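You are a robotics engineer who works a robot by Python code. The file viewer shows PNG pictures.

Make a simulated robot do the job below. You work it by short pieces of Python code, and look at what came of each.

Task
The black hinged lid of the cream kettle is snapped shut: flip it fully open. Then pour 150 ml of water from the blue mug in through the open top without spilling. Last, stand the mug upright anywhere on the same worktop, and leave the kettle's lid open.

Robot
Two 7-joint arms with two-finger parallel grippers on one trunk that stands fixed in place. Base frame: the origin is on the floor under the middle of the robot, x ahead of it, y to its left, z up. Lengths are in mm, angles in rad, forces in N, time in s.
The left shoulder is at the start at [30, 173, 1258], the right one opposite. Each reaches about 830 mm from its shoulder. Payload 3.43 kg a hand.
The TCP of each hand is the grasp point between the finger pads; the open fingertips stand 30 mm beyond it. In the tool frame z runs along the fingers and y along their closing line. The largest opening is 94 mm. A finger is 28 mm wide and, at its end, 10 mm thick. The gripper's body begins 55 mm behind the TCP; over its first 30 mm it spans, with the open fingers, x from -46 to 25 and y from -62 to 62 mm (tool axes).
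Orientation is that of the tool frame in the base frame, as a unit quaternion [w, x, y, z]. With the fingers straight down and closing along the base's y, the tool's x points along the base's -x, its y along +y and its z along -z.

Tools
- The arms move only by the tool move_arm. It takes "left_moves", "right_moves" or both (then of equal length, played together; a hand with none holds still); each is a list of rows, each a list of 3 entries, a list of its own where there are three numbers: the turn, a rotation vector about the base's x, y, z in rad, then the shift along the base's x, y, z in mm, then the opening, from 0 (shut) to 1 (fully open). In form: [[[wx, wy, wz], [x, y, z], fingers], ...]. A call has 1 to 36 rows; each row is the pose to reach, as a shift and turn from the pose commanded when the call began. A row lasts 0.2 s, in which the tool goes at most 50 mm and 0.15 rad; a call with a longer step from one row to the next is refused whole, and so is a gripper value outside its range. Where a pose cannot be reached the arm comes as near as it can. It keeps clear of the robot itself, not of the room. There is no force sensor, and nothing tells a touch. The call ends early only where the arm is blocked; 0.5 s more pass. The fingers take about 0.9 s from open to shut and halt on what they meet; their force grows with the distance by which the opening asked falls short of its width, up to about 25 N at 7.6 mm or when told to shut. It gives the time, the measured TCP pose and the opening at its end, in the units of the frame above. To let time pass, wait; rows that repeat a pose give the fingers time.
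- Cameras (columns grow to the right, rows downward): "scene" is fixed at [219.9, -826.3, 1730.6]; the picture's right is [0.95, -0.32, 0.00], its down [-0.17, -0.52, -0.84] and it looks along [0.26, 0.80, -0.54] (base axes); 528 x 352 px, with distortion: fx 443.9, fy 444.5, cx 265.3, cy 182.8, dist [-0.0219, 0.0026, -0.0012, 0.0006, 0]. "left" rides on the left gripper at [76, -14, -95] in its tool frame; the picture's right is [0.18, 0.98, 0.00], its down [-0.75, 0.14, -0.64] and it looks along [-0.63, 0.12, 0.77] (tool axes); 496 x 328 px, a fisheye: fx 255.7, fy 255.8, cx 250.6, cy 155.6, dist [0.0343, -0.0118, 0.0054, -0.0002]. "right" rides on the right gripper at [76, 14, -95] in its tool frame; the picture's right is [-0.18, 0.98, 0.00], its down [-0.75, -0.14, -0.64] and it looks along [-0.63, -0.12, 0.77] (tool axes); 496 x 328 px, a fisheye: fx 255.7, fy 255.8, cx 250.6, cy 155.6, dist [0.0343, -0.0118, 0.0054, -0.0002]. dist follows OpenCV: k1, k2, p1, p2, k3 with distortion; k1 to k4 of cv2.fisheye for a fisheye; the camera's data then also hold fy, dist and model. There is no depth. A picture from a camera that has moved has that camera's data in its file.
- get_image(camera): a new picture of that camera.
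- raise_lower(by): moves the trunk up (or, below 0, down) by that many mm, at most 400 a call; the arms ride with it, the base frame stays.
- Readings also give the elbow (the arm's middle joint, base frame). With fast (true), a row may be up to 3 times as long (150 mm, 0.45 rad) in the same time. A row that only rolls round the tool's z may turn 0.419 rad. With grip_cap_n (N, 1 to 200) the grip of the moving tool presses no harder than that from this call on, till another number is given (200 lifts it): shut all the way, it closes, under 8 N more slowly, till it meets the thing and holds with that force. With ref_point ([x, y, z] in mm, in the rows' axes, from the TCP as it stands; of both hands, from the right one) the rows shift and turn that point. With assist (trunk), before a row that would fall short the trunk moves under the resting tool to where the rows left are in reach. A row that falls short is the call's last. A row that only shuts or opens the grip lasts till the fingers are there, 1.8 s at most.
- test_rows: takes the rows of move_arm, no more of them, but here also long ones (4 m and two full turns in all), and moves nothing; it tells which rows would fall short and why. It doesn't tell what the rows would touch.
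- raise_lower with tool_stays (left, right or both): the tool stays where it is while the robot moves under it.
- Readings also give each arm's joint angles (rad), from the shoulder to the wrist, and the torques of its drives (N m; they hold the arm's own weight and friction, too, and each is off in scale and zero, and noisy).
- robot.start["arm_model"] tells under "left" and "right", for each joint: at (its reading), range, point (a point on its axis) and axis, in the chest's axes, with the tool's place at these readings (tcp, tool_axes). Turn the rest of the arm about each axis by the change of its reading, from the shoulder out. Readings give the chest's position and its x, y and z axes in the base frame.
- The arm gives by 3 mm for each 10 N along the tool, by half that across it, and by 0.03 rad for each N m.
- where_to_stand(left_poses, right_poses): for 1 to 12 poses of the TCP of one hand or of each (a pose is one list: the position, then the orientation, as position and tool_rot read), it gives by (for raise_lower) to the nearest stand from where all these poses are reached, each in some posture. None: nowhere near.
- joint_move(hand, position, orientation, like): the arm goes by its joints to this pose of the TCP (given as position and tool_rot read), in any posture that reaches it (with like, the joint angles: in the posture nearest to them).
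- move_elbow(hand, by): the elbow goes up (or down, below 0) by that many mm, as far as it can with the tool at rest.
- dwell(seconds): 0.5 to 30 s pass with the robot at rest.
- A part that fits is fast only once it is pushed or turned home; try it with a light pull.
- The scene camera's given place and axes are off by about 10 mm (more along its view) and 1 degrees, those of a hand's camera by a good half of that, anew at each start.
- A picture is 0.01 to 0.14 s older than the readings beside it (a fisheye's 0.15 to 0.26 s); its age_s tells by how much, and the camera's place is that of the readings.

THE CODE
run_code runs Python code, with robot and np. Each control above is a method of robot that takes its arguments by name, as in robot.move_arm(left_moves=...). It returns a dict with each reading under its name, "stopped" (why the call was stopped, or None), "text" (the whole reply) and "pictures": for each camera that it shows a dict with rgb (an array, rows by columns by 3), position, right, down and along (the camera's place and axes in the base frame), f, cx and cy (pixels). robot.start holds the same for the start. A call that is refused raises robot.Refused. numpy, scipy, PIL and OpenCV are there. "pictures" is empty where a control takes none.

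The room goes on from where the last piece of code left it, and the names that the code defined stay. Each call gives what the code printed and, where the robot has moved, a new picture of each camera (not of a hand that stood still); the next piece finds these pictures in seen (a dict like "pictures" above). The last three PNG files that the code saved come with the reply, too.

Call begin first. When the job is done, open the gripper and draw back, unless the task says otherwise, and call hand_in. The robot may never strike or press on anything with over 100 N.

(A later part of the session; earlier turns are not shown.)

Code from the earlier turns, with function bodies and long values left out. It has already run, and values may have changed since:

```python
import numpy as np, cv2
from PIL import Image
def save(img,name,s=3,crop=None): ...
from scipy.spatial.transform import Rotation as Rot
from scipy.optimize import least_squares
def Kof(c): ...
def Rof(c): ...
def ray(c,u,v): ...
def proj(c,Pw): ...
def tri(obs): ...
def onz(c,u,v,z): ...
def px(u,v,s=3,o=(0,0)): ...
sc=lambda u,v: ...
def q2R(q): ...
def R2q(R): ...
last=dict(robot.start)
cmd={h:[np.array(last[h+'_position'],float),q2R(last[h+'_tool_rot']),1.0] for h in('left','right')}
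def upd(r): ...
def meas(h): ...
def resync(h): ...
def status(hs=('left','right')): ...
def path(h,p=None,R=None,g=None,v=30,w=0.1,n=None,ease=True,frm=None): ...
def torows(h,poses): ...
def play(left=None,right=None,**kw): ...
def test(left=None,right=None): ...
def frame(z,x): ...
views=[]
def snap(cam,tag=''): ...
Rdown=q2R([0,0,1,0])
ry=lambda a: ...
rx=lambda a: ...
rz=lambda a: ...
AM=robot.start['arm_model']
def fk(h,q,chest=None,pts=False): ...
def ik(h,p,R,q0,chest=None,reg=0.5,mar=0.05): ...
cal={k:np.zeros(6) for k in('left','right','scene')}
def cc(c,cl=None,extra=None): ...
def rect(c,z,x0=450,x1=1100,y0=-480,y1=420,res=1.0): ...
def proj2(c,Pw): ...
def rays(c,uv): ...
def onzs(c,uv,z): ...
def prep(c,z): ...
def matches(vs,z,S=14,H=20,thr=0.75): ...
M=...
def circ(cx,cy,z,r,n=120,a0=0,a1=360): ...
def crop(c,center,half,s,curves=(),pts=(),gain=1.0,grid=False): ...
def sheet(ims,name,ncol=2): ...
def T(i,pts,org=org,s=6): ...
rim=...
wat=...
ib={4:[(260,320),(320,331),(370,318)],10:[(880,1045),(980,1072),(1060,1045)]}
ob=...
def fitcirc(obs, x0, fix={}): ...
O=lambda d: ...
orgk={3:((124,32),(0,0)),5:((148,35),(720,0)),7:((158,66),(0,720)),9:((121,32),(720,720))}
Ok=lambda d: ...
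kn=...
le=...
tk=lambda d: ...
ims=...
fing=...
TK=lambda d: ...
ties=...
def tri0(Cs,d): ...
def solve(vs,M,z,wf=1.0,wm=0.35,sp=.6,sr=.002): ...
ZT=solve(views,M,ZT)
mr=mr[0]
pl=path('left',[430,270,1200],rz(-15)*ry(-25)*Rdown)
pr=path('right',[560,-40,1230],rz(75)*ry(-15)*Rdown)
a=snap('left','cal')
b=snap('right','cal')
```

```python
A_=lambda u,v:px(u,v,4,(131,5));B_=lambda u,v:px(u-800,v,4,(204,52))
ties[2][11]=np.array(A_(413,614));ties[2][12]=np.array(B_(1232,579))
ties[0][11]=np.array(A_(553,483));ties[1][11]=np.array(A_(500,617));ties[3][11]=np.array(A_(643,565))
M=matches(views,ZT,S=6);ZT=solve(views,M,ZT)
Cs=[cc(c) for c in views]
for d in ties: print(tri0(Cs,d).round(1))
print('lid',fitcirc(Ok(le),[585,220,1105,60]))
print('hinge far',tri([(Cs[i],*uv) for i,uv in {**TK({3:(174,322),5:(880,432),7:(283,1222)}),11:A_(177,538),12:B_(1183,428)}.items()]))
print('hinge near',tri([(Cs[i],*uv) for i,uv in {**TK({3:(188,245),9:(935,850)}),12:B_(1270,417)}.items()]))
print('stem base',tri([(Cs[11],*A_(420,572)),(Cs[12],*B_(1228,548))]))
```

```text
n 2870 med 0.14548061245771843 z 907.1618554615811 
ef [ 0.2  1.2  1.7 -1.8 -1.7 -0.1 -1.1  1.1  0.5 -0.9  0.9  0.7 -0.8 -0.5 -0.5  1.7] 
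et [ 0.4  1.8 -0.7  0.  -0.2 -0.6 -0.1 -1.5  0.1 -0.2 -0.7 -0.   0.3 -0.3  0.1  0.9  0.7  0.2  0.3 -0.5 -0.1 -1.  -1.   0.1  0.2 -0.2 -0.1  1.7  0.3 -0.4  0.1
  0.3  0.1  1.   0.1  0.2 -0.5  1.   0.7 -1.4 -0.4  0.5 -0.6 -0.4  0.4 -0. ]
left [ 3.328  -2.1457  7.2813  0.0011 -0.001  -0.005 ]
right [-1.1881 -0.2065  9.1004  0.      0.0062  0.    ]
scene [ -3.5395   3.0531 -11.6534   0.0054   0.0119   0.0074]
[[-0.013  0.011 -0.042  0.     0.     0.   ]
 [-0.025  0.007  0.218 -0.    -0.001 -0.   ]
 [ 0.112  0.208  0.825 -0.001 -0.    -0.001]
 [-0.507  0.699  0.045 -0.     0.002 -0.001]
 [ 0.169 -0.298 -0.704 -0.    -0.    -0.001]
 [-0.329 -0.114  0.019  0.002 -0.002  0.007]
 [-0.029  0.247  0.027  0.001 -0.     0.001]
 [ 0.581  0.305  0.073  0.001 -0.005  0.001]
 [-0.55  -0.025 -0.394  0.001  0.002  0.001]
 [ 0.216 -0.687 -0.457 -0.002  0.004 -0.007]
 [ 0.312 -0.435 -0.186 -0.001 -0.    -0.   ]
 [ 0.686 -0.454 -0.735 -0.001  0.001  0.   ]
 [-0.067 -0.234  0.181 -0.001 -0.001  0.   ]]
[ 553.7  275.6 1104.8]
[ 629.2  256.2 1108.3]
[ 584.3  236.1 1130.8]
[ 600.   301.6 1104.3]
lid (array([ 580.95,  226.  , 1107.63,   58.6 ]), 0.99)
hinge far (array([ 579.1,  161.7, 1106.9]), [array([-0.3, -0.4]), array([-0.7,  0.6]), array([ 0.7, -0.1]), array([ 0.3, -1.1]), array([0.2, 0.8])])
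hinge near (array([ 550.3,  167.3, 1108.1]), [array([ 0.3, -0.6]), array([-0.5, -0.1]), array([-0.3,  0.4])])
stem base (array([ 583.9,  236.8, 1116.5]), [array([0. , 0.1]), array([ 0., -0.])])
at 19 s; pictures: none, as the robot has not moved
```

```python
AZ=np.radians(75.6);U=np.array([np.cos(AZ),np.sin(AZ),0]);AX=np.array([np.sin(AZ),-np.cos(AZ),0]);Z=np.array([0,0,1.])
HINGE=np.array([564.7,164.5,1107.5]);KNOB=np.array([584.2,236.3,1130.5]);KC=np.array([581,226,1106.])
ra=lambda a:Rot.from_rotvec(AX*np.radians(a))
def lidpose(th,ga,back=0):
    k=HINGE+ra(th).apply(KNOB-HINGE);R=ra(ga)*frame(-Z,U)
    return k-R.apply([0,0,22+back]),R
q=np.array(last['right_joint angles'])
# path in yaw
for yaw in(40,0,-40,-80,-104):
    q,e=ik('right',[570,0,1250],rz(yaw)*Rdown,q);print(yaw,q.round(2),round(e,1))
for th in(0,15,30,45,60,75,90,105,120):
    p,R=lidpose(th,th*0.9);q,e=ik('right',p,R,q);print(th,p.round(0),q.round(2),round(e,1),fk('right',q,pts=True)[2][[3,5]].round(0).tolist())
```

```text
40 [-0.36  0.99  0.12  0.78 -0.42  1.54 -0.22] 0.0
0 [-0.43  0.99 -0.06  0.78 -0.28  1.51  0.43] 0.0
-40 [-0.52  1.   -0.32  0.78 -0.07  1.5   1.04] 0.0
-80 [-0.56  1.02 -0.44  0.78  0.04  1.5   1.69] 0.0
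-104 [-0.65  1.06 -0.7   0.78  0.26  1.51  2.02] 0.0
0 [ 584.  236. 1152.] [-0.71  1.54 -0.54  0.23  0.27  1.49  2.43] 60.2 [[288.0, 17.0, 1306.0], [526.0, 193.0, 1349.0]]
15 [ 581.  223. 1170.] [-0.65  1.5  -0.5   0.23  0.37  1.41  2.37] 23.7 [[298.0, 0.0, 1314.0], [545.0, 161.0, 1365.0]]
30 [ 576.  206. 1184.] [-0.66  1.27 -0.42  0.68  0.48  1.1   2.17] 0.0 [[289.0, -24.0, 1384.0], [553.0, 116.0, 1367.0]]
45 [ 571.  186. 1193.] [-0.6   1.05 -0.3   1.1   0.69  0.8   1.84] 0.0 [[280.0, -69.0, 1436.0], [538.0, 57.0, 1349.0]]
60 [ 566.  164. 1196.] [-0.39  0.94 -0.05  1.35  0.91  0.62  1.45] 0.0 [[290.0, -131.0, 1447.0], [524.0, 3.0, 1317.0]]
75 [ 560.  142. 1194.] [-0.12  0.93  0.22  1.51  1.19  0.58  0.99] 0.0 [[306.0, -193.0, 1428.0], [513.0, -42.0, 1272.0]]
90 [ 555.  121. 1185.] [0.09 1.01 0.38 1.58 1.4  0.68 0.61] 0.0 [[320.0, -237.0, 1389.0], [504.0, -75.0, 1217.0]]
105 [ 550.  103. 1172.] [0.25 1.15 0.48 1.58 1.45 0.85 0.4 ] 0.0 [[331.0, -267.0, 1335.0], [499.0, -95.0, 1156.0]]
120 [ 546.   89. 1154.] [0.35 1.33 0.55 1.5  1.39 1.04 0.31] 0.0 [[337.0, -278.0, 1270.0], [498.0, -100.0, 1090.0]]
at 19 s; pictures: none, as the robot has not moved
```

```python
q=np.array(last['left_joint angles'])
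for yaw in(-15,-40,-80,-104):
    q,e=ik('left',[570,260,1230],rz(yaw)*Rdown,q);print(yaw,q.round(2),round(e,1))
for th in(0,15,30,45,60,75,90,105,120):
    p,R=lidpose(th,th*0.85-8);q,e=ik('left',p,R,q);print(th,p.round(0),q.round(2),round(e,1),fk('left',q,pts=True)[2][[3,5]].round(0).tolist())
```

```text
-15 [ 0.01  0.73 -0.05  1.03 -0.32  1.37 -0.25] 0.0
-40 [ 0.08  0.73  0.09  1.03 -0.41  1.39 -0.64] 0.0
-80 [ 0.24  0.76  0.4   1.03 -0.63  1.45 -1.24] 0.0
-104 [ 0.32  0.79  0.57  1.03 -0.75  1.49 -1.6 ] 0.0
0 [ 585.  239. 1152.] [ 0.35  0.93  0.56  1.   -0.67  1.38 -1.64] 0.0 [[296.0, 303.0, 1389.0], [592.0, 267.0, 1355.0]]
15 [ 582.  226. 1171.] [ 0.23  0.85  0.46  1.14 -0.8   1.33 -1.49] 0.0 [[289.0, 279.0, 1421.0], [577.0, 210.0, 1375.0]]
30 [ 577.  209. 1186.] [ 0.05  0.8   0.31  1.24 -0.91  1.31 -1.34] 0.0 [[285.0, 244.0, 1446.0], [562.0, 149.0, 1381.0]]
45 [ 572.  189. 1195.] [-0.13  0.8   0.16  1.31 -1.02  1.34 -1.18] 0.0 [[283.0, 204.0, 1459.0], [546.0, 89.0, 1372.0]]
60 [ 566.  166. 1200.] [-0.28  0.86  0.05  1.35 -1.14  1.41 -1.04] 0.0 [[286.0, 164.0, 1458.0], [532.0, 31.0, 1349.0]]
75 [ 560.  144. 1198.] [-0.44  0.95 -0.09  1.35 -1.21  1.48 -0.92] 0.0 [[287.0, 116.0, 1447.0], [518.0, -20.0, 1313.0]]
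90 [ 555.  122. 1190.] [-0.57  1.09 -0.21  1.33 -1.25  1.56 -0.84] 0.0 [[289.0, 68.0, 1423.0], [507.0, -63.0, 1265.0]]
105 [ 550.  103. 1177.] [-0.66  1.26 -0.35  1.27 -1.26  1.64 -0.79] 0.0 [[287.0, 22.0, 1386.0], [500.0, -93.0, 1208.0]]
120 [ 546.   88. 1159.] [-0.72  1.45 -0.48  1.17 -1.25  1.72 -0.77] 0.0 [[284.0, -14.0, 1334.0], [495.0, -110.0, 1145.0]]
at 19 s; pictures: none, as the robot has not moved
```

```python
def nat(az,pitch):  # natural (camera below/behind) orientation
    return rz(az)*ry(-(90-pitch))*Rdown
pr=path('right',[400,-20,1200],nat(35,55));pr+=path('right',[390,70,1110],nat(35,35),frm=pr[-1])
test(right=pr)
q=np.array(last['right_joint angles'])
for p,R,g in pr[::3]+pr[-1:]:
    q,e=ik('right',p,R,q);print(q.round(2),round(e,1),fk('right',q,pts=True)[2][[3,5]].round(0).tolist())
play(right=pr);status()
p,R=lidpose(0,0,back=60)
pl=path('left',[540,260,1240],rz(-50)*Rdown);pl+=path('left',p,R,frm=pl[-1]);test(left=pl);play(left=pl);status()
a=snap('left');b=snap('right')
sheet([crop(a,KNOB,100,4,[circ(*KNOB,12,30),circ(581,226,1107.5,58.6)],gain=1.4),crop(b,[580,215,1060],100,4,[circ(*KNOB,12,30),circ(581,226,1107.5,58.6)],gain=1.4)],'a.png')
```

```text
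right every row is in reach
[-0.07  0.76  0.33  1.25 -0.37  1.15 -0.85] 0.0 [[274.0, -220.0, 1467.0], [542.0, -92.0, 1427.0]]
[-0.07  0.58  0.28  1.58 -0.32  0.87 -0.67] 0.0 [[234.0, -237.0, 1502.0], [484.0, -97.0, 1415.0]]
[-0.16  0.38  0.19  1.99 -0.34  0.49 -0.34] 0.0 [[179.0, -244.0, 1538.0], [395.0, -97.0, 1393.0]]
[-0.47  0.26 -0.09  2.28 -0.6   0.21  0.2 ] 0.0 [[135.0, -231.0, 1560.0], [322.0, -90.0, 1373.0]]
[-0.83  0.28 -0.45  2.36 -0.65  0.07  0.36] 0.0 [[121.0, -206.0, 1568.0], [300.0, -84.0, 1361.0]]
[-1.03  0.57 -0.61  2.47 -0.23 -0.48  0.11] 0.0 [[151.0, -111.0, 1553.0], [271.0, -52.0, 1285.0]]
[-1.03  0.82 -0.53  2.48 -0.09 -0.84  0.12] 0.0 [[177.0, -45.0, 1517.0], [252.0, -26.0, 1228.0]]
[-1.03  0.82 -0.53  2.48 -0.09 -0.84  0.12] 0.0 [[177.0, -45.0, 1517.0], [252.0, -26.0, 1228.0]]
left p [ 429.4  269.7 1201.1] err [-0.6 -0.3  1.1] rerr [ 0.003  0.001 -0.003] grip 93.9 q [0.208, 0.099, 0.002, 2.135, -0.281, 0.463, -0.321] elb [95.6, 295.1, 1548.7]
right p [ 389.4   69.5 1111.1] err [-0.6 -0.5  1.1] rerr [-0.003 -0.     0.001] grip 94.2 q [-1.326, 0.997, -0.852, 2.485, -0.284, -0.888, 0.534] elb [125.9, 26.7, 1498.2]
chest [-1.0, -1.0, 1256.3] t 23.7 stopped None
left every row is in reach
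left p [ 584.6  237.1 1212.6] err [0.4 0.8 0.1] rerr [-0.003 -0.002  0.   ] grip 93.9 q [0.127, 0.806, 0.253, 0.984, -0.538, 1.408, -1.67] elb [286.4, 263.3, 1435.3]
right p [ 389.5   69.2 1111.1] err [-0.5 -0.8  1.1] rerr [-0.005  0.004  0.003] grip 94.2 q [-1.325, 0.995, -0.853, 2.487, -0.286, -0.887, 0.534] elb [125.9, 26.7, 1498.2]
chest [-1.0, -0.9, 1256.3] t 29.2 stopped None
at 29 s; pictures: scene, right, left, a.png
```

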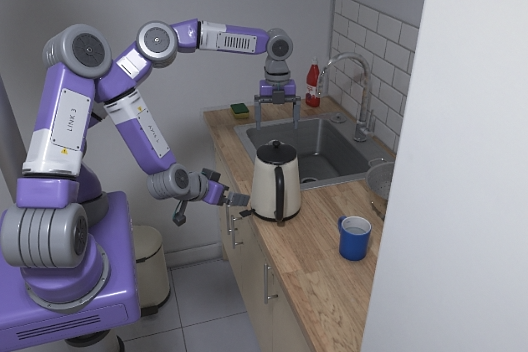

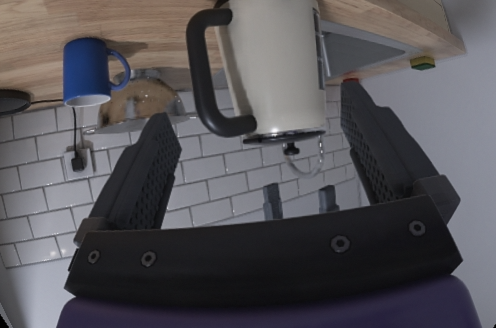

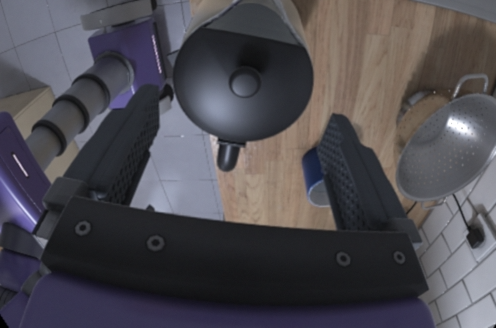

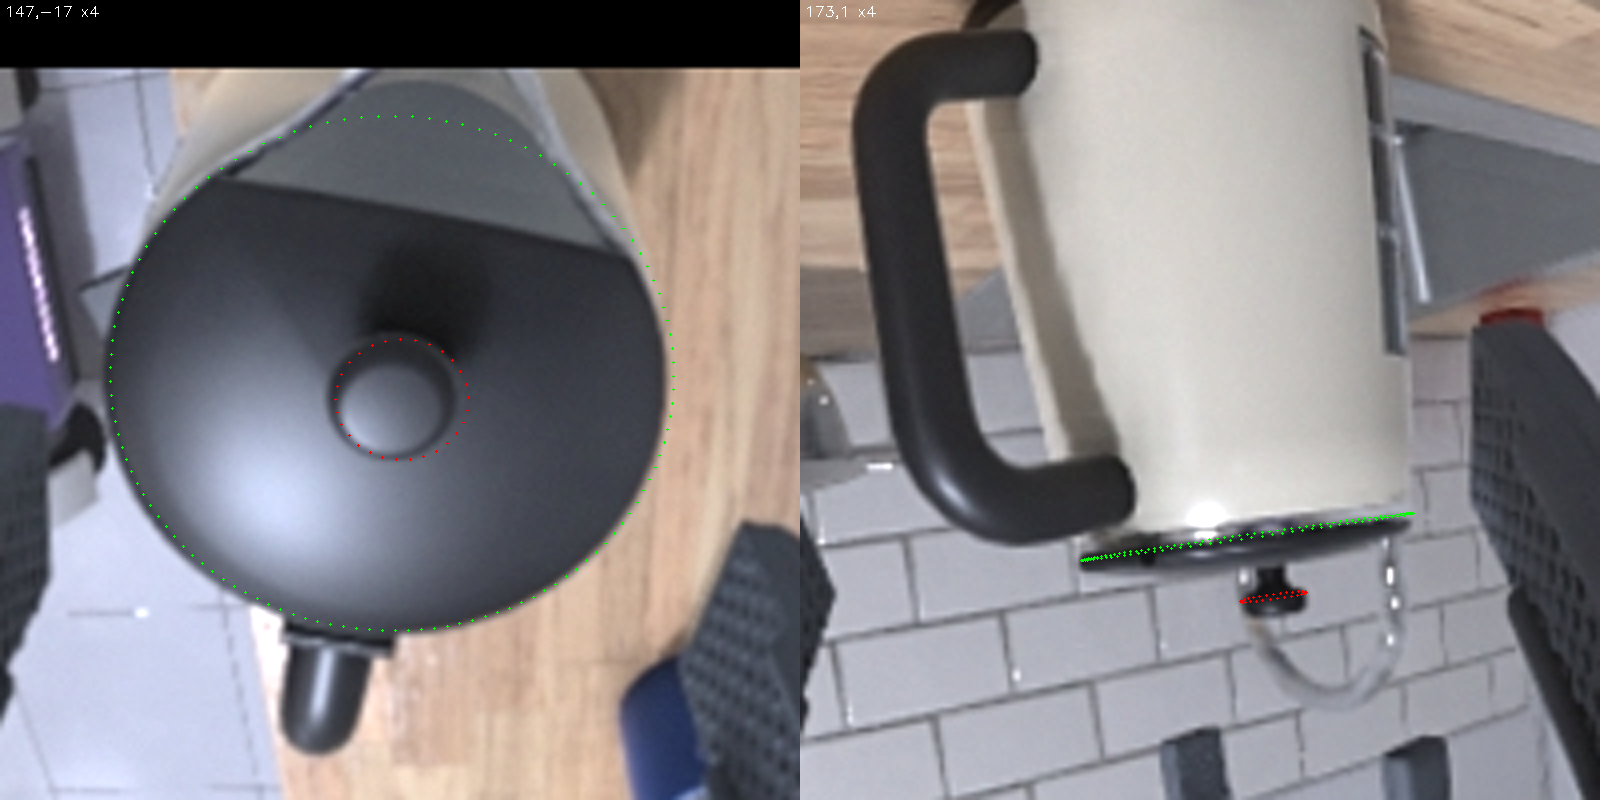

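```python
def ik_all(h,p,R,n=25,chest=None,seed=0):
    rg=np.array(AM[h]['range']);rng=np.random.default_rng(seed);out=[]
    for _ in range(n):
        q,e=ik(h,p,R,rng.uniform(rg[:,0],rg[:,1])*0.8,chest,reg=0.05)
        if e<1.0:
            pts=fk(h,q,chest,True)[2];out.append((q,pts[3],np.min(np.minimum(q-rg[:,0],rg[:,1]-q))))
    return sorted(out,key=lambda x:x[1][1])
for q,el,m in ik_all('right',[420,40,1110],nat(35,35)): print(q.round(2),el.round(0),round(m,2))
```

```text
[ 0.59  1.19  1.08  2.44  0.52 -1.08 -1.59] [ 300. -345. 1305.] 0.13
[ 0.46  1.01  0.92  2.44  0.46 -0.97 -1.36] [ 296. -322. 1366.] 0.13
[ 0.37  0.92  0.81  2.44 -2.73  0.92  1.92] [ 291. -304. 1396.] 0.13
[ 0.34  0.9   0.79  2.44 -2.74  0.9   1.96] [ 290. -299. 1403.] 0.12
[ 0.3   0.87  0.74  2.44 -2.76  0.88  2.02] [ 287. -290. 1415.] 0.1
[ 0.22  0.82  0.65  2.44 -2.81  0.86  2.12] [ 282. -275. 1433.] 0.06
[ 0.13  0.77  0.55  2.44  0.29 -0.83 -0.92] [ 276. -259. 1448.] 0.13
[ 0.05  0.74  0.46  2.44  0.25 -0.81 -0.83] [ 271. -244. 1461.] 0.13
[-0.02  0.72  0.38  2.44  0.21 -0.8  -0.76] [ 267. -233. 1469.] 0.13
[-0.12  0.7   0.28  2.44  0.16 -0.79 -0.66] [ 260. -217. 1480.] 0.13
[-0.14  0.7   0.26  2.44  0.15 -0.78 -0.64] [ 259. -213. 1482.] 0.13
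[-0.19  0.69  0.2   2.44  0.13 -0.78 -0.59] [ 255. -205. 1487.] 0.13
[-0.24  0.68  0.15  2.44  0.1  -0.78 -0.54] [ 252. -196. 1491.] 0.13
[-0.26  0.68  0.13  2.44  0.09 -0.77 -0.52] [ 251. -194. 1492.] 0.13
[-0.33  0.68  0.05  2.44  0.06 -0.77 -0.45] [ 246. -182. 1497.] 0.13
[-0.43  0.68 -0.05  2.44  0.01 -0.77 -0.36] [ 239. -165. 1504.] 0.13
[-0.63  0.7  -0.27  2.44 -0.1  -0.78 -0.16] [ 223. -129. 1512.] 0.13
[-0.75  0.72 -0.39  2.44 -0.16 -0.79 -0.04] [ 213. -107. 1515.] 0.13
at 29 s; pictures: none, as the robot has not moved
```

```python
def jm(h,p,R,like=None):
    kw=dict(hand=h,position=[float(x) for x in p],orientation=R2q(R))
    if like is not None: kw['like']=[float(x) for x in like]
    r=upd(robot.joint_move(**kw))
    if r['stopped']: print('STOPPED',r['text']);resync(h)
    else: cmd[h][0]=np.array(p,float);cmd[h][1]=R
    return r
q,e=ik('right',[400,30,1115],nat(35,35),[0.46,1.01,0.92,2.44,0.46,-0.97,-1.36]);print(q,e)
jm('right',[400,30,1115],nat(35,35),q);status()
KNOB=np.array([583.0,236.6,1131.5])
p,R=lidpose(0,0,back=12)
play(left=path('left',p,R,g=0.5,v=15));status(['left'])
a=snap('left');b=snap('right')
sheet([crop(a,KNOB,100,4,[circ(*KNOB,12,30),circ(581,226,1107.5,58.6)],gain=1.4),crop(b,KNOB,50,8,[circ(*KNOB,12,30),circ(581,226,1107.5,58.6)],gain=1.4)],'a.png')
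```

```text
[ 0.47175979  0.9592829   0.92199419  2.51563     0.45090606 -0.98938906 -1.30513726] 1.1589873325879665
left p [ 584.7  236.7 1212.3] err [ 0.5  0.4 -0.2] rerr [-0.003 -0.002  0.002] grip 93.9 q [0.15, 0.813, 0.298, 0.991, -0.569, 1.41, -1.651] elb [285.4, 267.4, 1435.6]
right p [ 399.9   30.6 1115.3] err [-0.1  0.6  0.3] rerr [0.    0.003 0.004] grip 94.2 q [0.421, 0.911, 0.852, 2.524, 0.405, -0.963, -1.218] elb [285.4, -316.1, 1397.8]
chest [-0.5, 0.4, 1260.0] t 33.0 stopped None
left p [ 583.   236.3 1165.9] err [ 0.  -0.3  0.4] rerr [-0.003 -0.002  0.002] grip 46.8 q [0.183, 0.84, 0.283, 1.091, -0.583, 1.286, -1.627] elb [291.2, 274.9, 1423.0]
chest [-0.5, 0.3, 1260.0] t 34.5 stopped None
at 34 s; pictures: scene, right, left, a.png
```

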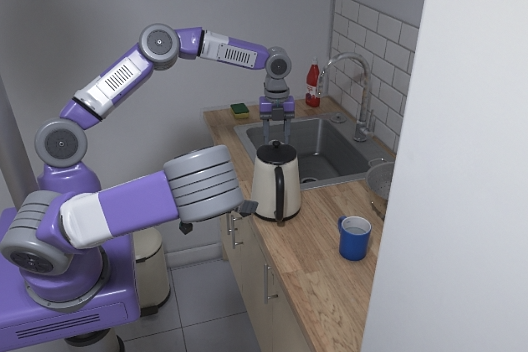

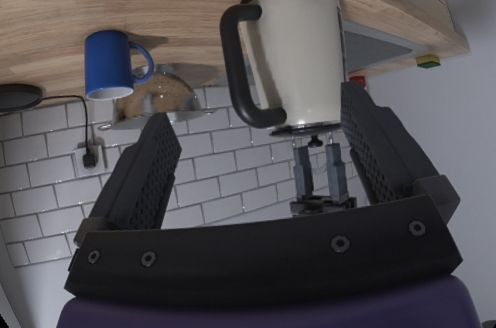

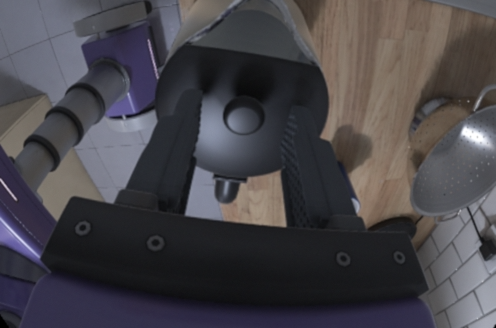

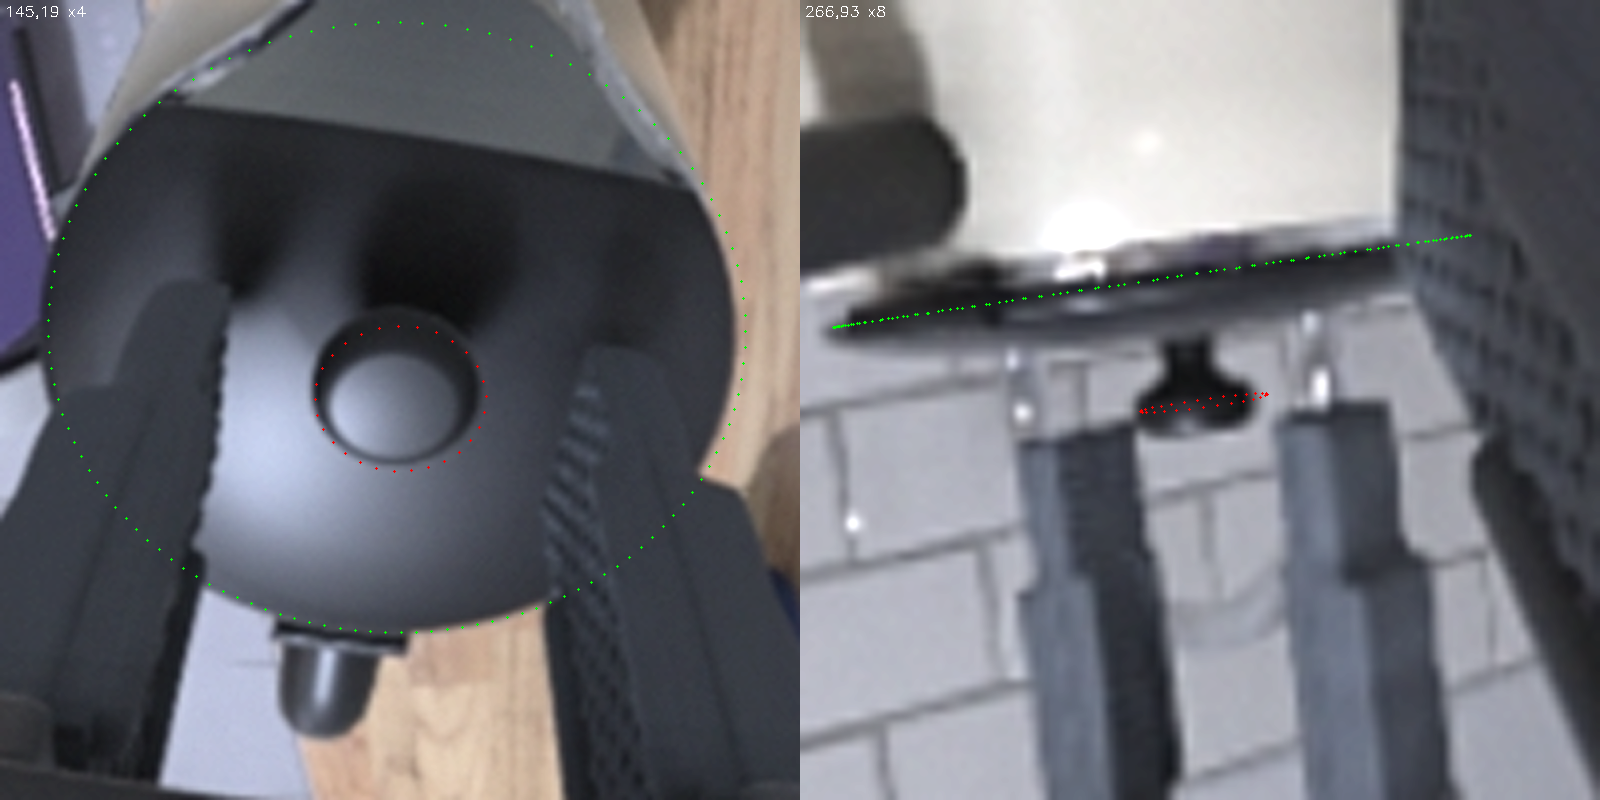

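```python
KNOB=np.array([582.8,236.6,1132.3])
p,R=lidpose(0,0,back=0)
play(left=path('left',p,R,v=8));
play(left=[(p,R,0.0)]*2);status(['left'])
s0=snap('scene');a0=snap('left');b0=snap('right')
def lidarc(t0,t1,step=2,k=0.85,g=0.0):
    n=int(np.ceil(abs(t1-t0)/step));return [(*lidpose(t,t*k),g) for t in np.linspace(t0,t1,n+1)[1:]]
play(left=lidarc(0,7,1));status(['left']);print(last['left_joint torques'])
s=snap('scene');a=snap('left');b=snap('right')
sheet([crop(b0,[581,226,1060],80,4,gain=1.4),crop(b,[581,226,1060],80,4,gain=1.4),crop(s0,[581,226,1020],53,6,gain=1.4)[:636,:636].repeat(1,0) if 0 else crop(s0,[581,226,1020],64,5,gain=1.4),crop(s,[581,226,1020],64,5,gain=1.4)],'a.png')
```

```text
left p [ 583.2  236.4 1154.5] err [ 0.4 -0.2  0.2] rerr [-0.003 -0.002  0.002] grip 22.6 q [0.188, 0.85, 0.278, 1.107, -0.586, 1.258, -1.621] elb [293.4, 273.4, 1422.3]
chest [-0.5, 0.3, 1260.0] t 36.5 stopped None
left p [ 581.3  230.3 1164. ] err [-0.  -0.6  0.9] rerr [ 0.004 -0.005  0.004] grip 22.6 q [0.117, 0.82, 0.23, 1.162, -0.665, 1.241, -1.539] elb [290.2, 261.7, 1439.4]
chest [-0.5, 0.3, 1260.0] t 38.3 stopped None
[-5.27, -18.05, 3.46, -4.42, 0.21, 0.23, -0.16]
at 38 s; pictures: scene, left, a.png
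```

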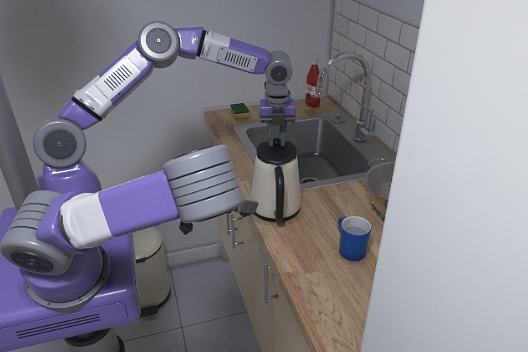

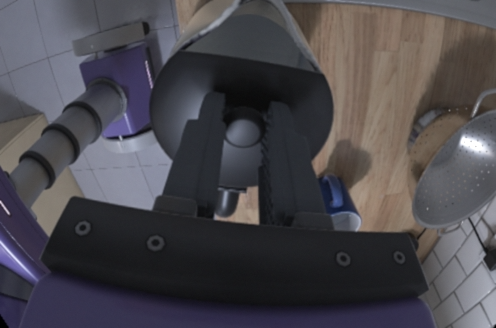

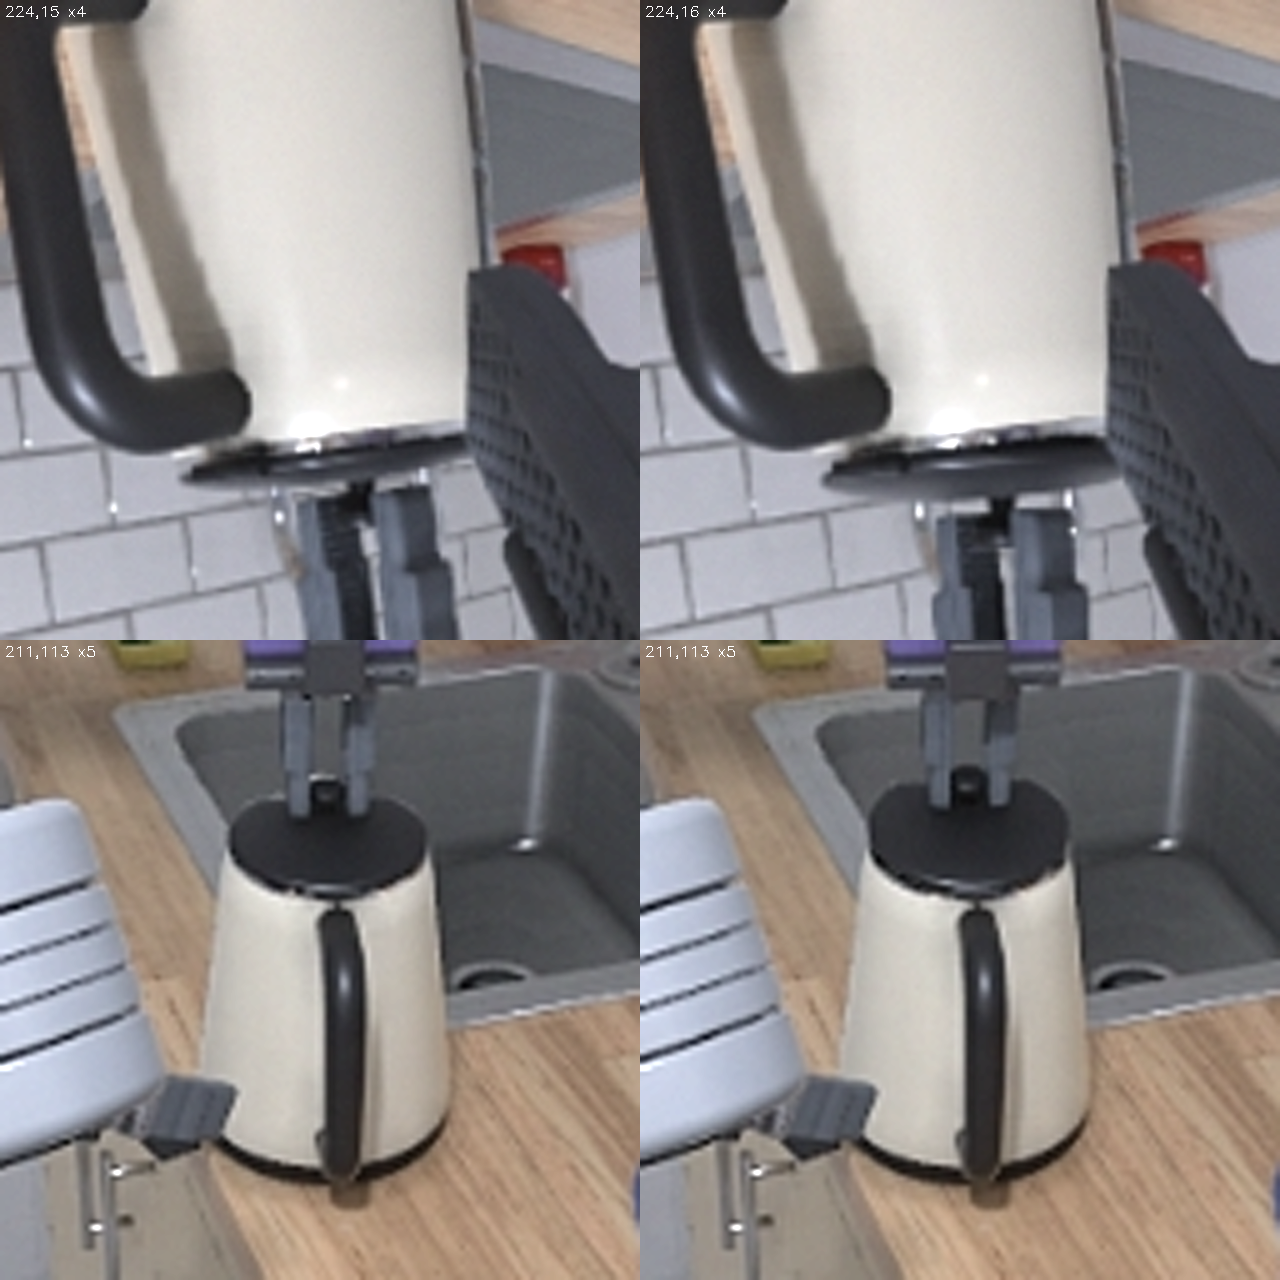

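```python
def lidcurve(th,r=58.6):
    c=circ(581,226,1107.5,r,90);c=c[(c-KC)@U<43.5]
    return HINGE+ra(th).apply(c-HINGE)
def shift(c0,c1,box):
    x0,y0,x1,y1=box
    g=lambda c:cv2.cvtColor(np.ascontiguousarray(c['rgb']),cv2.COLOR_RGB2GRAY).astype(np.float32)[y0:y1,x0:x1]
    W=np.eye(2,3,dtype=np.float32)
    return cv2.findTransformECC(g(c0),g(c1),W,cv2.MOTION_TRANSLATION)[1][:,2].round(2)
def lidcheck(th,name='a.png'):
    s=snap('scene');b=snap('right')
    print('kettle shift px right',shift(b0,b,(215,5,300,122)),'scene',shift(s0,s,(262,170,305,226)),'torq',last['left_joint torques'])
    sheet([crop(b,[570,180,1130],80,4,[lidcurve(th)],gain=1.4),crop(s,[581,226,1080],64,5,[lidcurve(th)],gain=1.4)],name)
play(left=lidarc(7,25,2));status(['left']);lidcheck(25,'a.png')
play(left=lidarc(25,45,2));status(['left']);lidcheck(45,'b.png')
```

```text
left p [ 575.7  212.8 1183.3] err [-0.8  0.8  1.4] rerr [-0.    -0.004  0.004] grip 22.6 q [-0.063, 0.785, 0.12, 1.278, -0.859, 1.243, -1.326] elb [282.6, 226.3, 1455.8]
chest [-0.4, 0.1, 1260.0] t 40.3 stopped None
kettle shift px right [ 0.27 -0.18] scene [-0.19  0.  ] torq [-4.95, -17.97, 2.43, -5.22, -0.31, 0.08, -0.07]
left p [ 570.4  184.8 1196.3] err [ 0.8 -0.5  1.4] rerr [ 0.003 -0.001  0.003] grip 22.6 q [-0.26, 0.827, 0.007, 1.347, -1.061, 1.326, -1.105] elb [282.2, 177.0, 1463.9]
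chest [-0.7, 0.4, 1260.0] t 42.7 stopped None
kettle shift px right [ 0.44 -0.1 ] scene [-0.18  0.03] torq [-4.58, -15.94, 2.14, -5.02, -0.43, 0.33, -0.08]
at 43 s; pictures: scene, left, a.png, b.png
```

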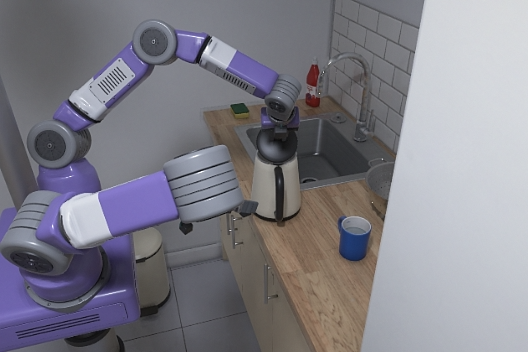

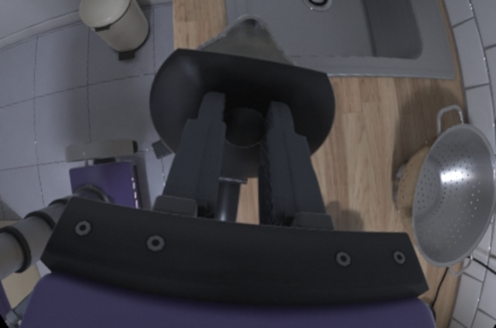

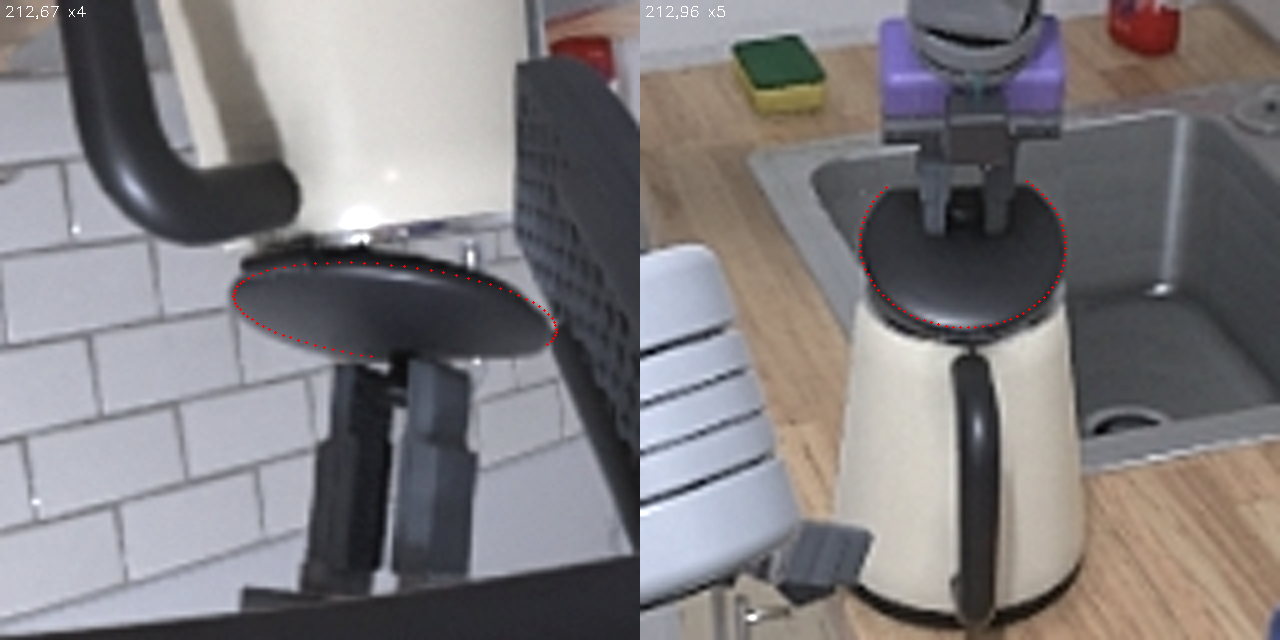

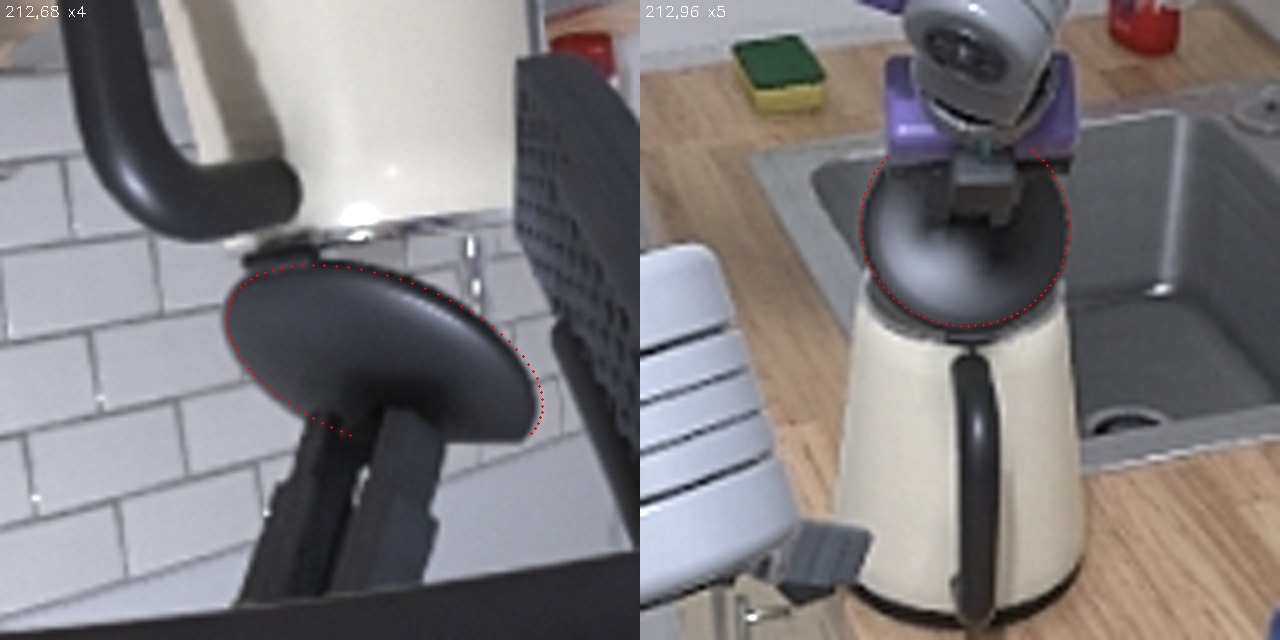

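```python
TH=45
def kshift():
    b=snap('right');return shift(b0,b,(215,5,300,122))
for t in(60,70,76,80,84,88,92):
    play(left=lidarc(TH,t,2));TH=t
    sh=kshift();print(t,sh,last['left_joint torques'],(meas('left')[0]-cmd['left'][0]).round(1),last['left_grip_width'])
    if np.linalg.norm(sh)>1.5 or last['stopped']: break
status();lidcheck(TH)
```

```text
60 [ 0.36 -0.18] [-5.44, -16.46, 1.53, -4.01, -0.34, 0.28, -0.01] [ 0.6 -0.3  1.5] 22.6
70 [ 0.42 -1.01] [-5.05, -16.29, 0.87, -4.09, -0.58, 0.56, 0.0] [ 0.3 -0.6  1.4] 22.6
76 [ 0.54 -1.17] [-4.52, -16.0, 0.48, -4.01, -0.39, 0.41, -0.08] [ 0.3 -0.2  0.4] 22.6
80 [ 0.72 -0.83] [-4.05, -16.8, 0.4, -3.87, -0.36, 0.28, -0.01] [-0.7 -1.8  0.9] 22.6
84 [-0.01 -0.78] [-5.16, -14.19, 1.26, -3.67, 0.11, -0.08, -0.04] [0.1 1.7 1.8] 22.6
88 [-1.02 -0.43] [-5.03, -15.14, 1.17, -3.13, 0.02, -0.27, -0.05] [-1.4  0.5  1.9] 22.6
92 [-2.12 -0.14] [-3.98, -13.63, 1.34, -2.95, 0.53, -0.8, -0.02] [-0.5  1.2  3.5] 22.6
left p [ 551.6  118.4 1188.9] err [-0.5  1.2  3.5] rerr [ 0.006 -0.006 -0.001] grip 22.6 q [-0.576, 1.175, -0.222, 1.306, -1.347, 1.672, -0.784] elb [297.5, 53.9, 1403.4]
right p [ 399.3   29.8 1115.6] err [-0.7 -0.2  0.6] rerr [0.    0.003 0.004] grip 94.2 q [0.421, 0.911, 0.85, 2.522, 0.403, -0.962, -1.216] elb [286.2, -314.9, 1400.5]
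chest [-1.3, 0.8, 1260.4] t 50.2 stopped None
kettle shift px right [-2.12 -0.12] scene [-0.74  0.66] torq [-3.98, -13.63, 1.34, -2.95, 0.53, -0.8, -0.02]
at 50 s; pictures: scene, left, a.png
```

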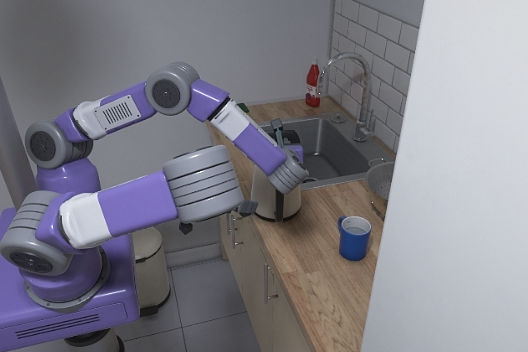

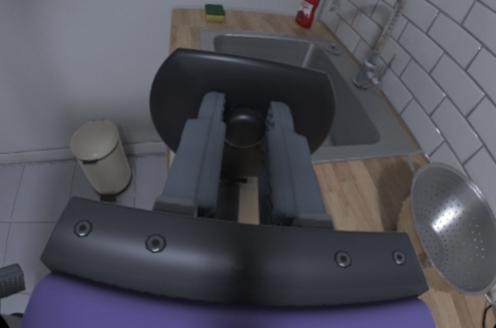

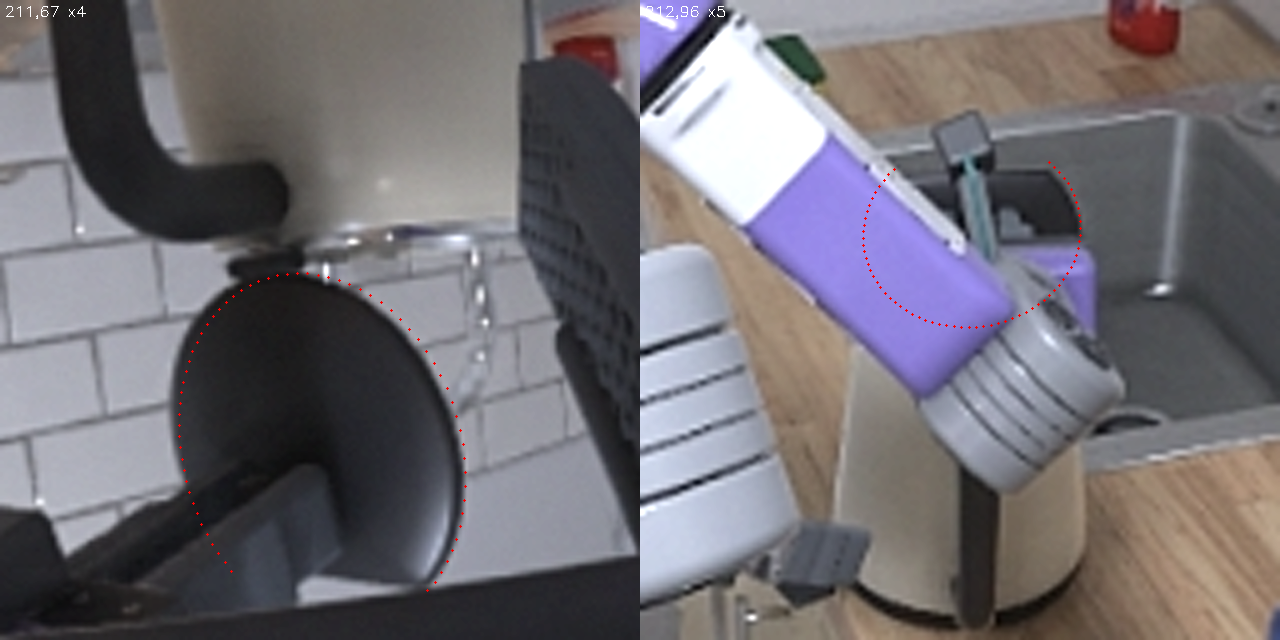

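```python
s=snap('scene');b=snap('right')
def anag(c0,c1,box,s_=6):
    x0,y0,x1,y1=box
    g=lambda c:cv2.resize(cv2.cvtColor(np.ascontiguousarray(c['rgb']),cv2.COLOR_RGB2GRAY)[y0:y1,x0:x1],None,fx=s_,fy=s_,interpolation=cv2.INTER_CUBIC).astype(float)
    a,b=g(c0),g(c1);a*=150/a.mean();b*=150/b.mean()
    return np.clip(np.dstack([a,b,b]),0,255).astype(np.uint8)
Image.fromarray(anag(b0,b,(200,0,360,150))).save('a.png')
Image.fromarray(anag(s0,s,(235,160,315,235),12)).save('b.png')
```

```text
at 50 s; pictures: a.png, b.png
```

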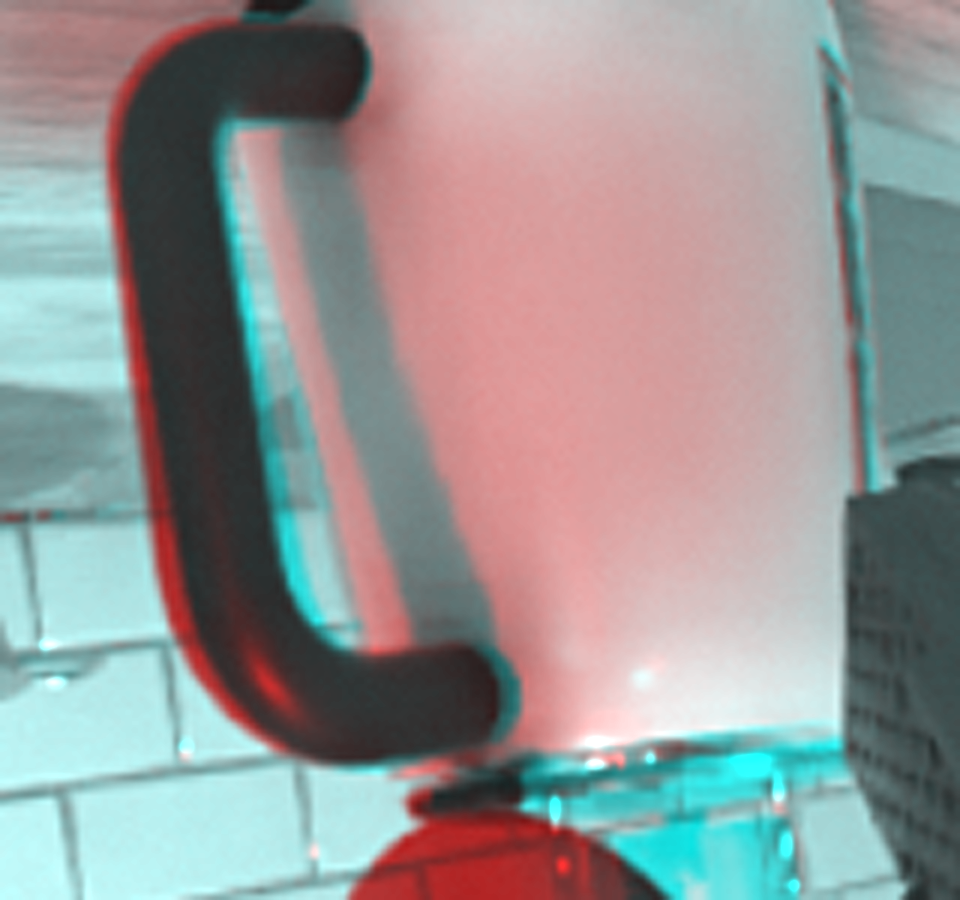

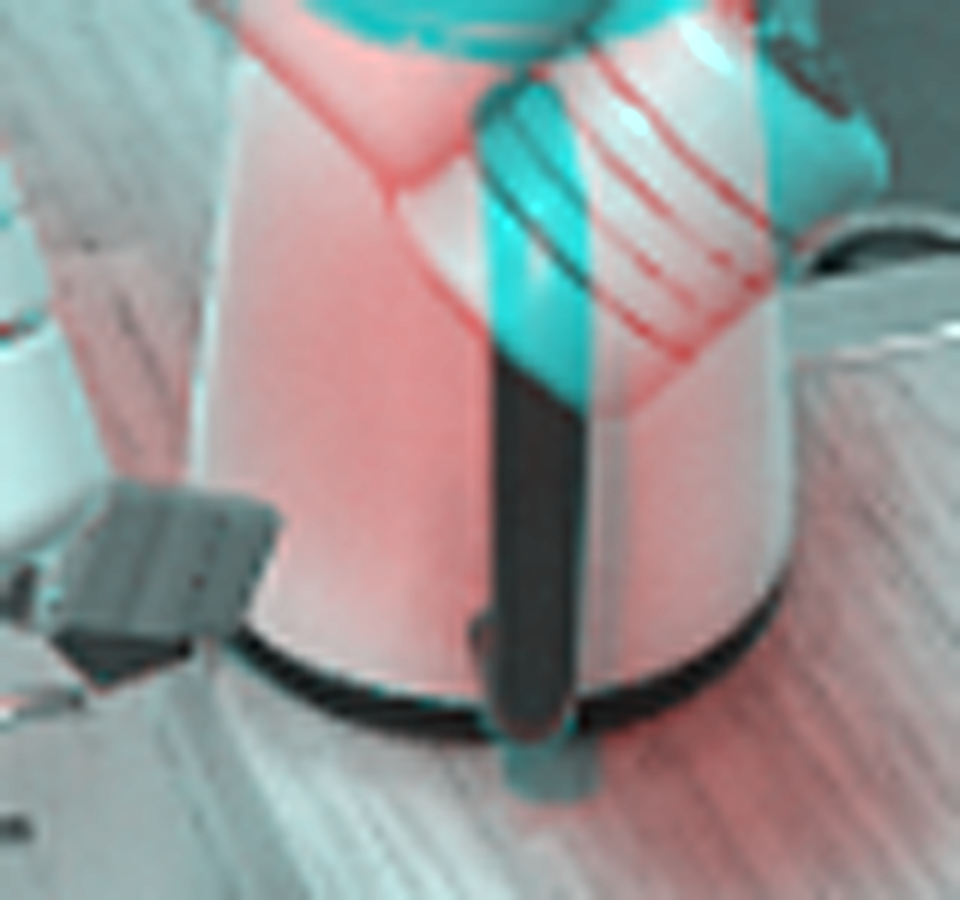

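```python
for t in(88,85,83):
    play(left=lidarc(TH,t,1));TH=t
    print(t,kshift(),last['left_joint torques'],(meas('left')[0]-cmd['left'][0]).round(1))
bh=snap('right')
p,R,_=cmd['left']
play(left=[(p,R,0.5)]*2)
print(kshift())
play(left=path('left',p-R.apply([0,0,35]),R,v=10))
robot.dwell(seconds=1.5)
b1=snap('right');print(kshift());status(['left'])
sheet([crop(bh,[570,180,1130],80,4,[lidcurve(85)],gain=1.4),crop(b1,[570,180,1130],80,4,[lidcurve(85)],gain=1.4)],'a.png')
```

```text
88 [-1.35 -0.32] [-4.89, -15.52, 1.34, -3.18, 0.12, -0.23, 0.0] [-0.2  1.6  1.4]
85 [-0.51 -0.66] [-5.02, -15.19, 1.46, -3.46, 0.12, -0.1, -0.01] [-1.1  2.   1.8]
83 [-0.05 -0.82] [-5.08, -16.23, 1.52, -3.62, -0.14, 0.13, -0.1] [-0.4  1.6  0.3]
[ 0.27 -0.66]
[ 0.57 -0.29]
left p [ 545.3   97.4 1204.3] err [-1.8 -0.1  1. ] rerr [0.001 0.003 0.004] grip 47.1 q [-0.571, 1.107, -0.134, 1.29, -1.288, 1.674, -0.838] elb [288.0, 61.7, 1419.3]
chest [0.2, 0.5, 1260.3] t 55.7 stopped None
at 57 s; pictures: scene, left, a.png
```

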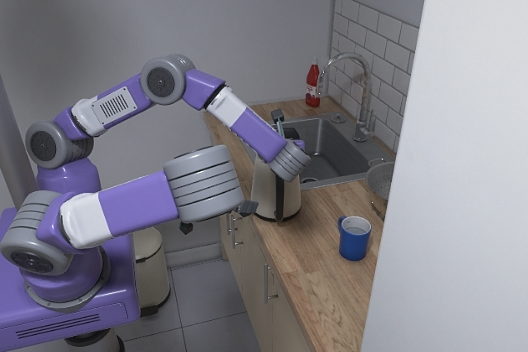

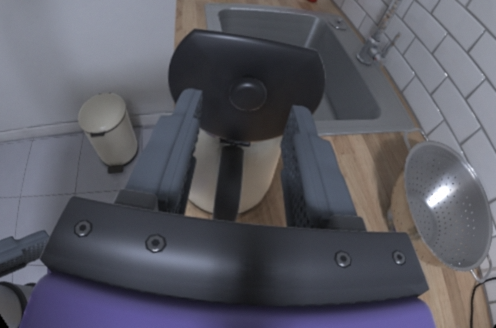

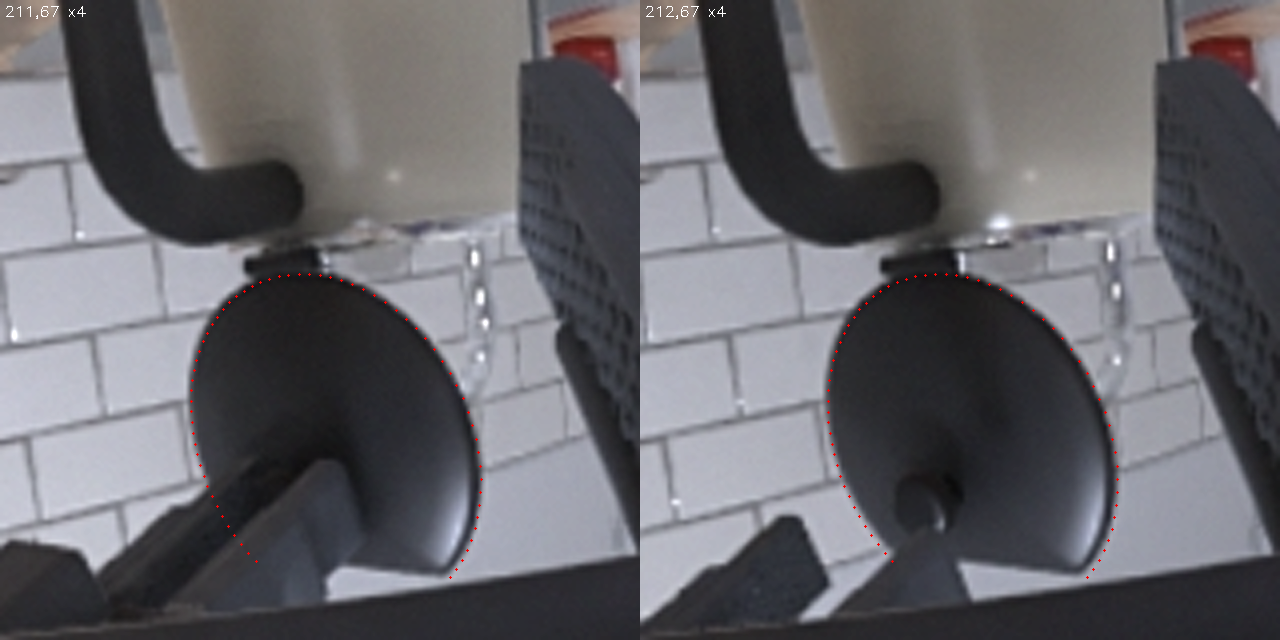

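```python
p,R,_=cmd['left']
pl=path('left',p-R.apply([0,0,20])+[0,0,20],R,v=15)
pl+=path('left',[550,110,1300],ra(40)*frame(-Z,U),frm=pl[-1])
pl+=path('left',[585,240,1290],ra(0)*frame(-Z,U),frm=pl[-1])
pl+=path('left',[590,262,1235],ra(-15)*frame(-Z,U),g=0.0,frm=pl[-1])
test(left=pl);play(left=pl);status(['left'])
a=snap('left');b2=snap('right');print(shift(b0,b2,(215,5,300,122)))
sheet([crop(a,[570,190,1130],120,3,[lidcurve(86),circ(581,226,1104,58.6)],gain=1.4),crop(b2,[570,180,1130],90,4,[lidcurve(86)],gain=1.4)],'a.png')
```

```text
left every row is in reach
left p [ 589.9  261.9 1235.7] err [-0.1 -0.1  0.7] rerr [-0.003 -0.003 -0.003] grip 0.0 q [0.216, 0.951, 0.314, 0.585, -0.351, 1.684, -1.868] elb [307.0, 274.2, 1390.1]
chest [0.2, 0.5, 1260.3] t 63.1 stopped None
[0.12 0.12]
at 63 s; pictures: scene, left, a.png
```

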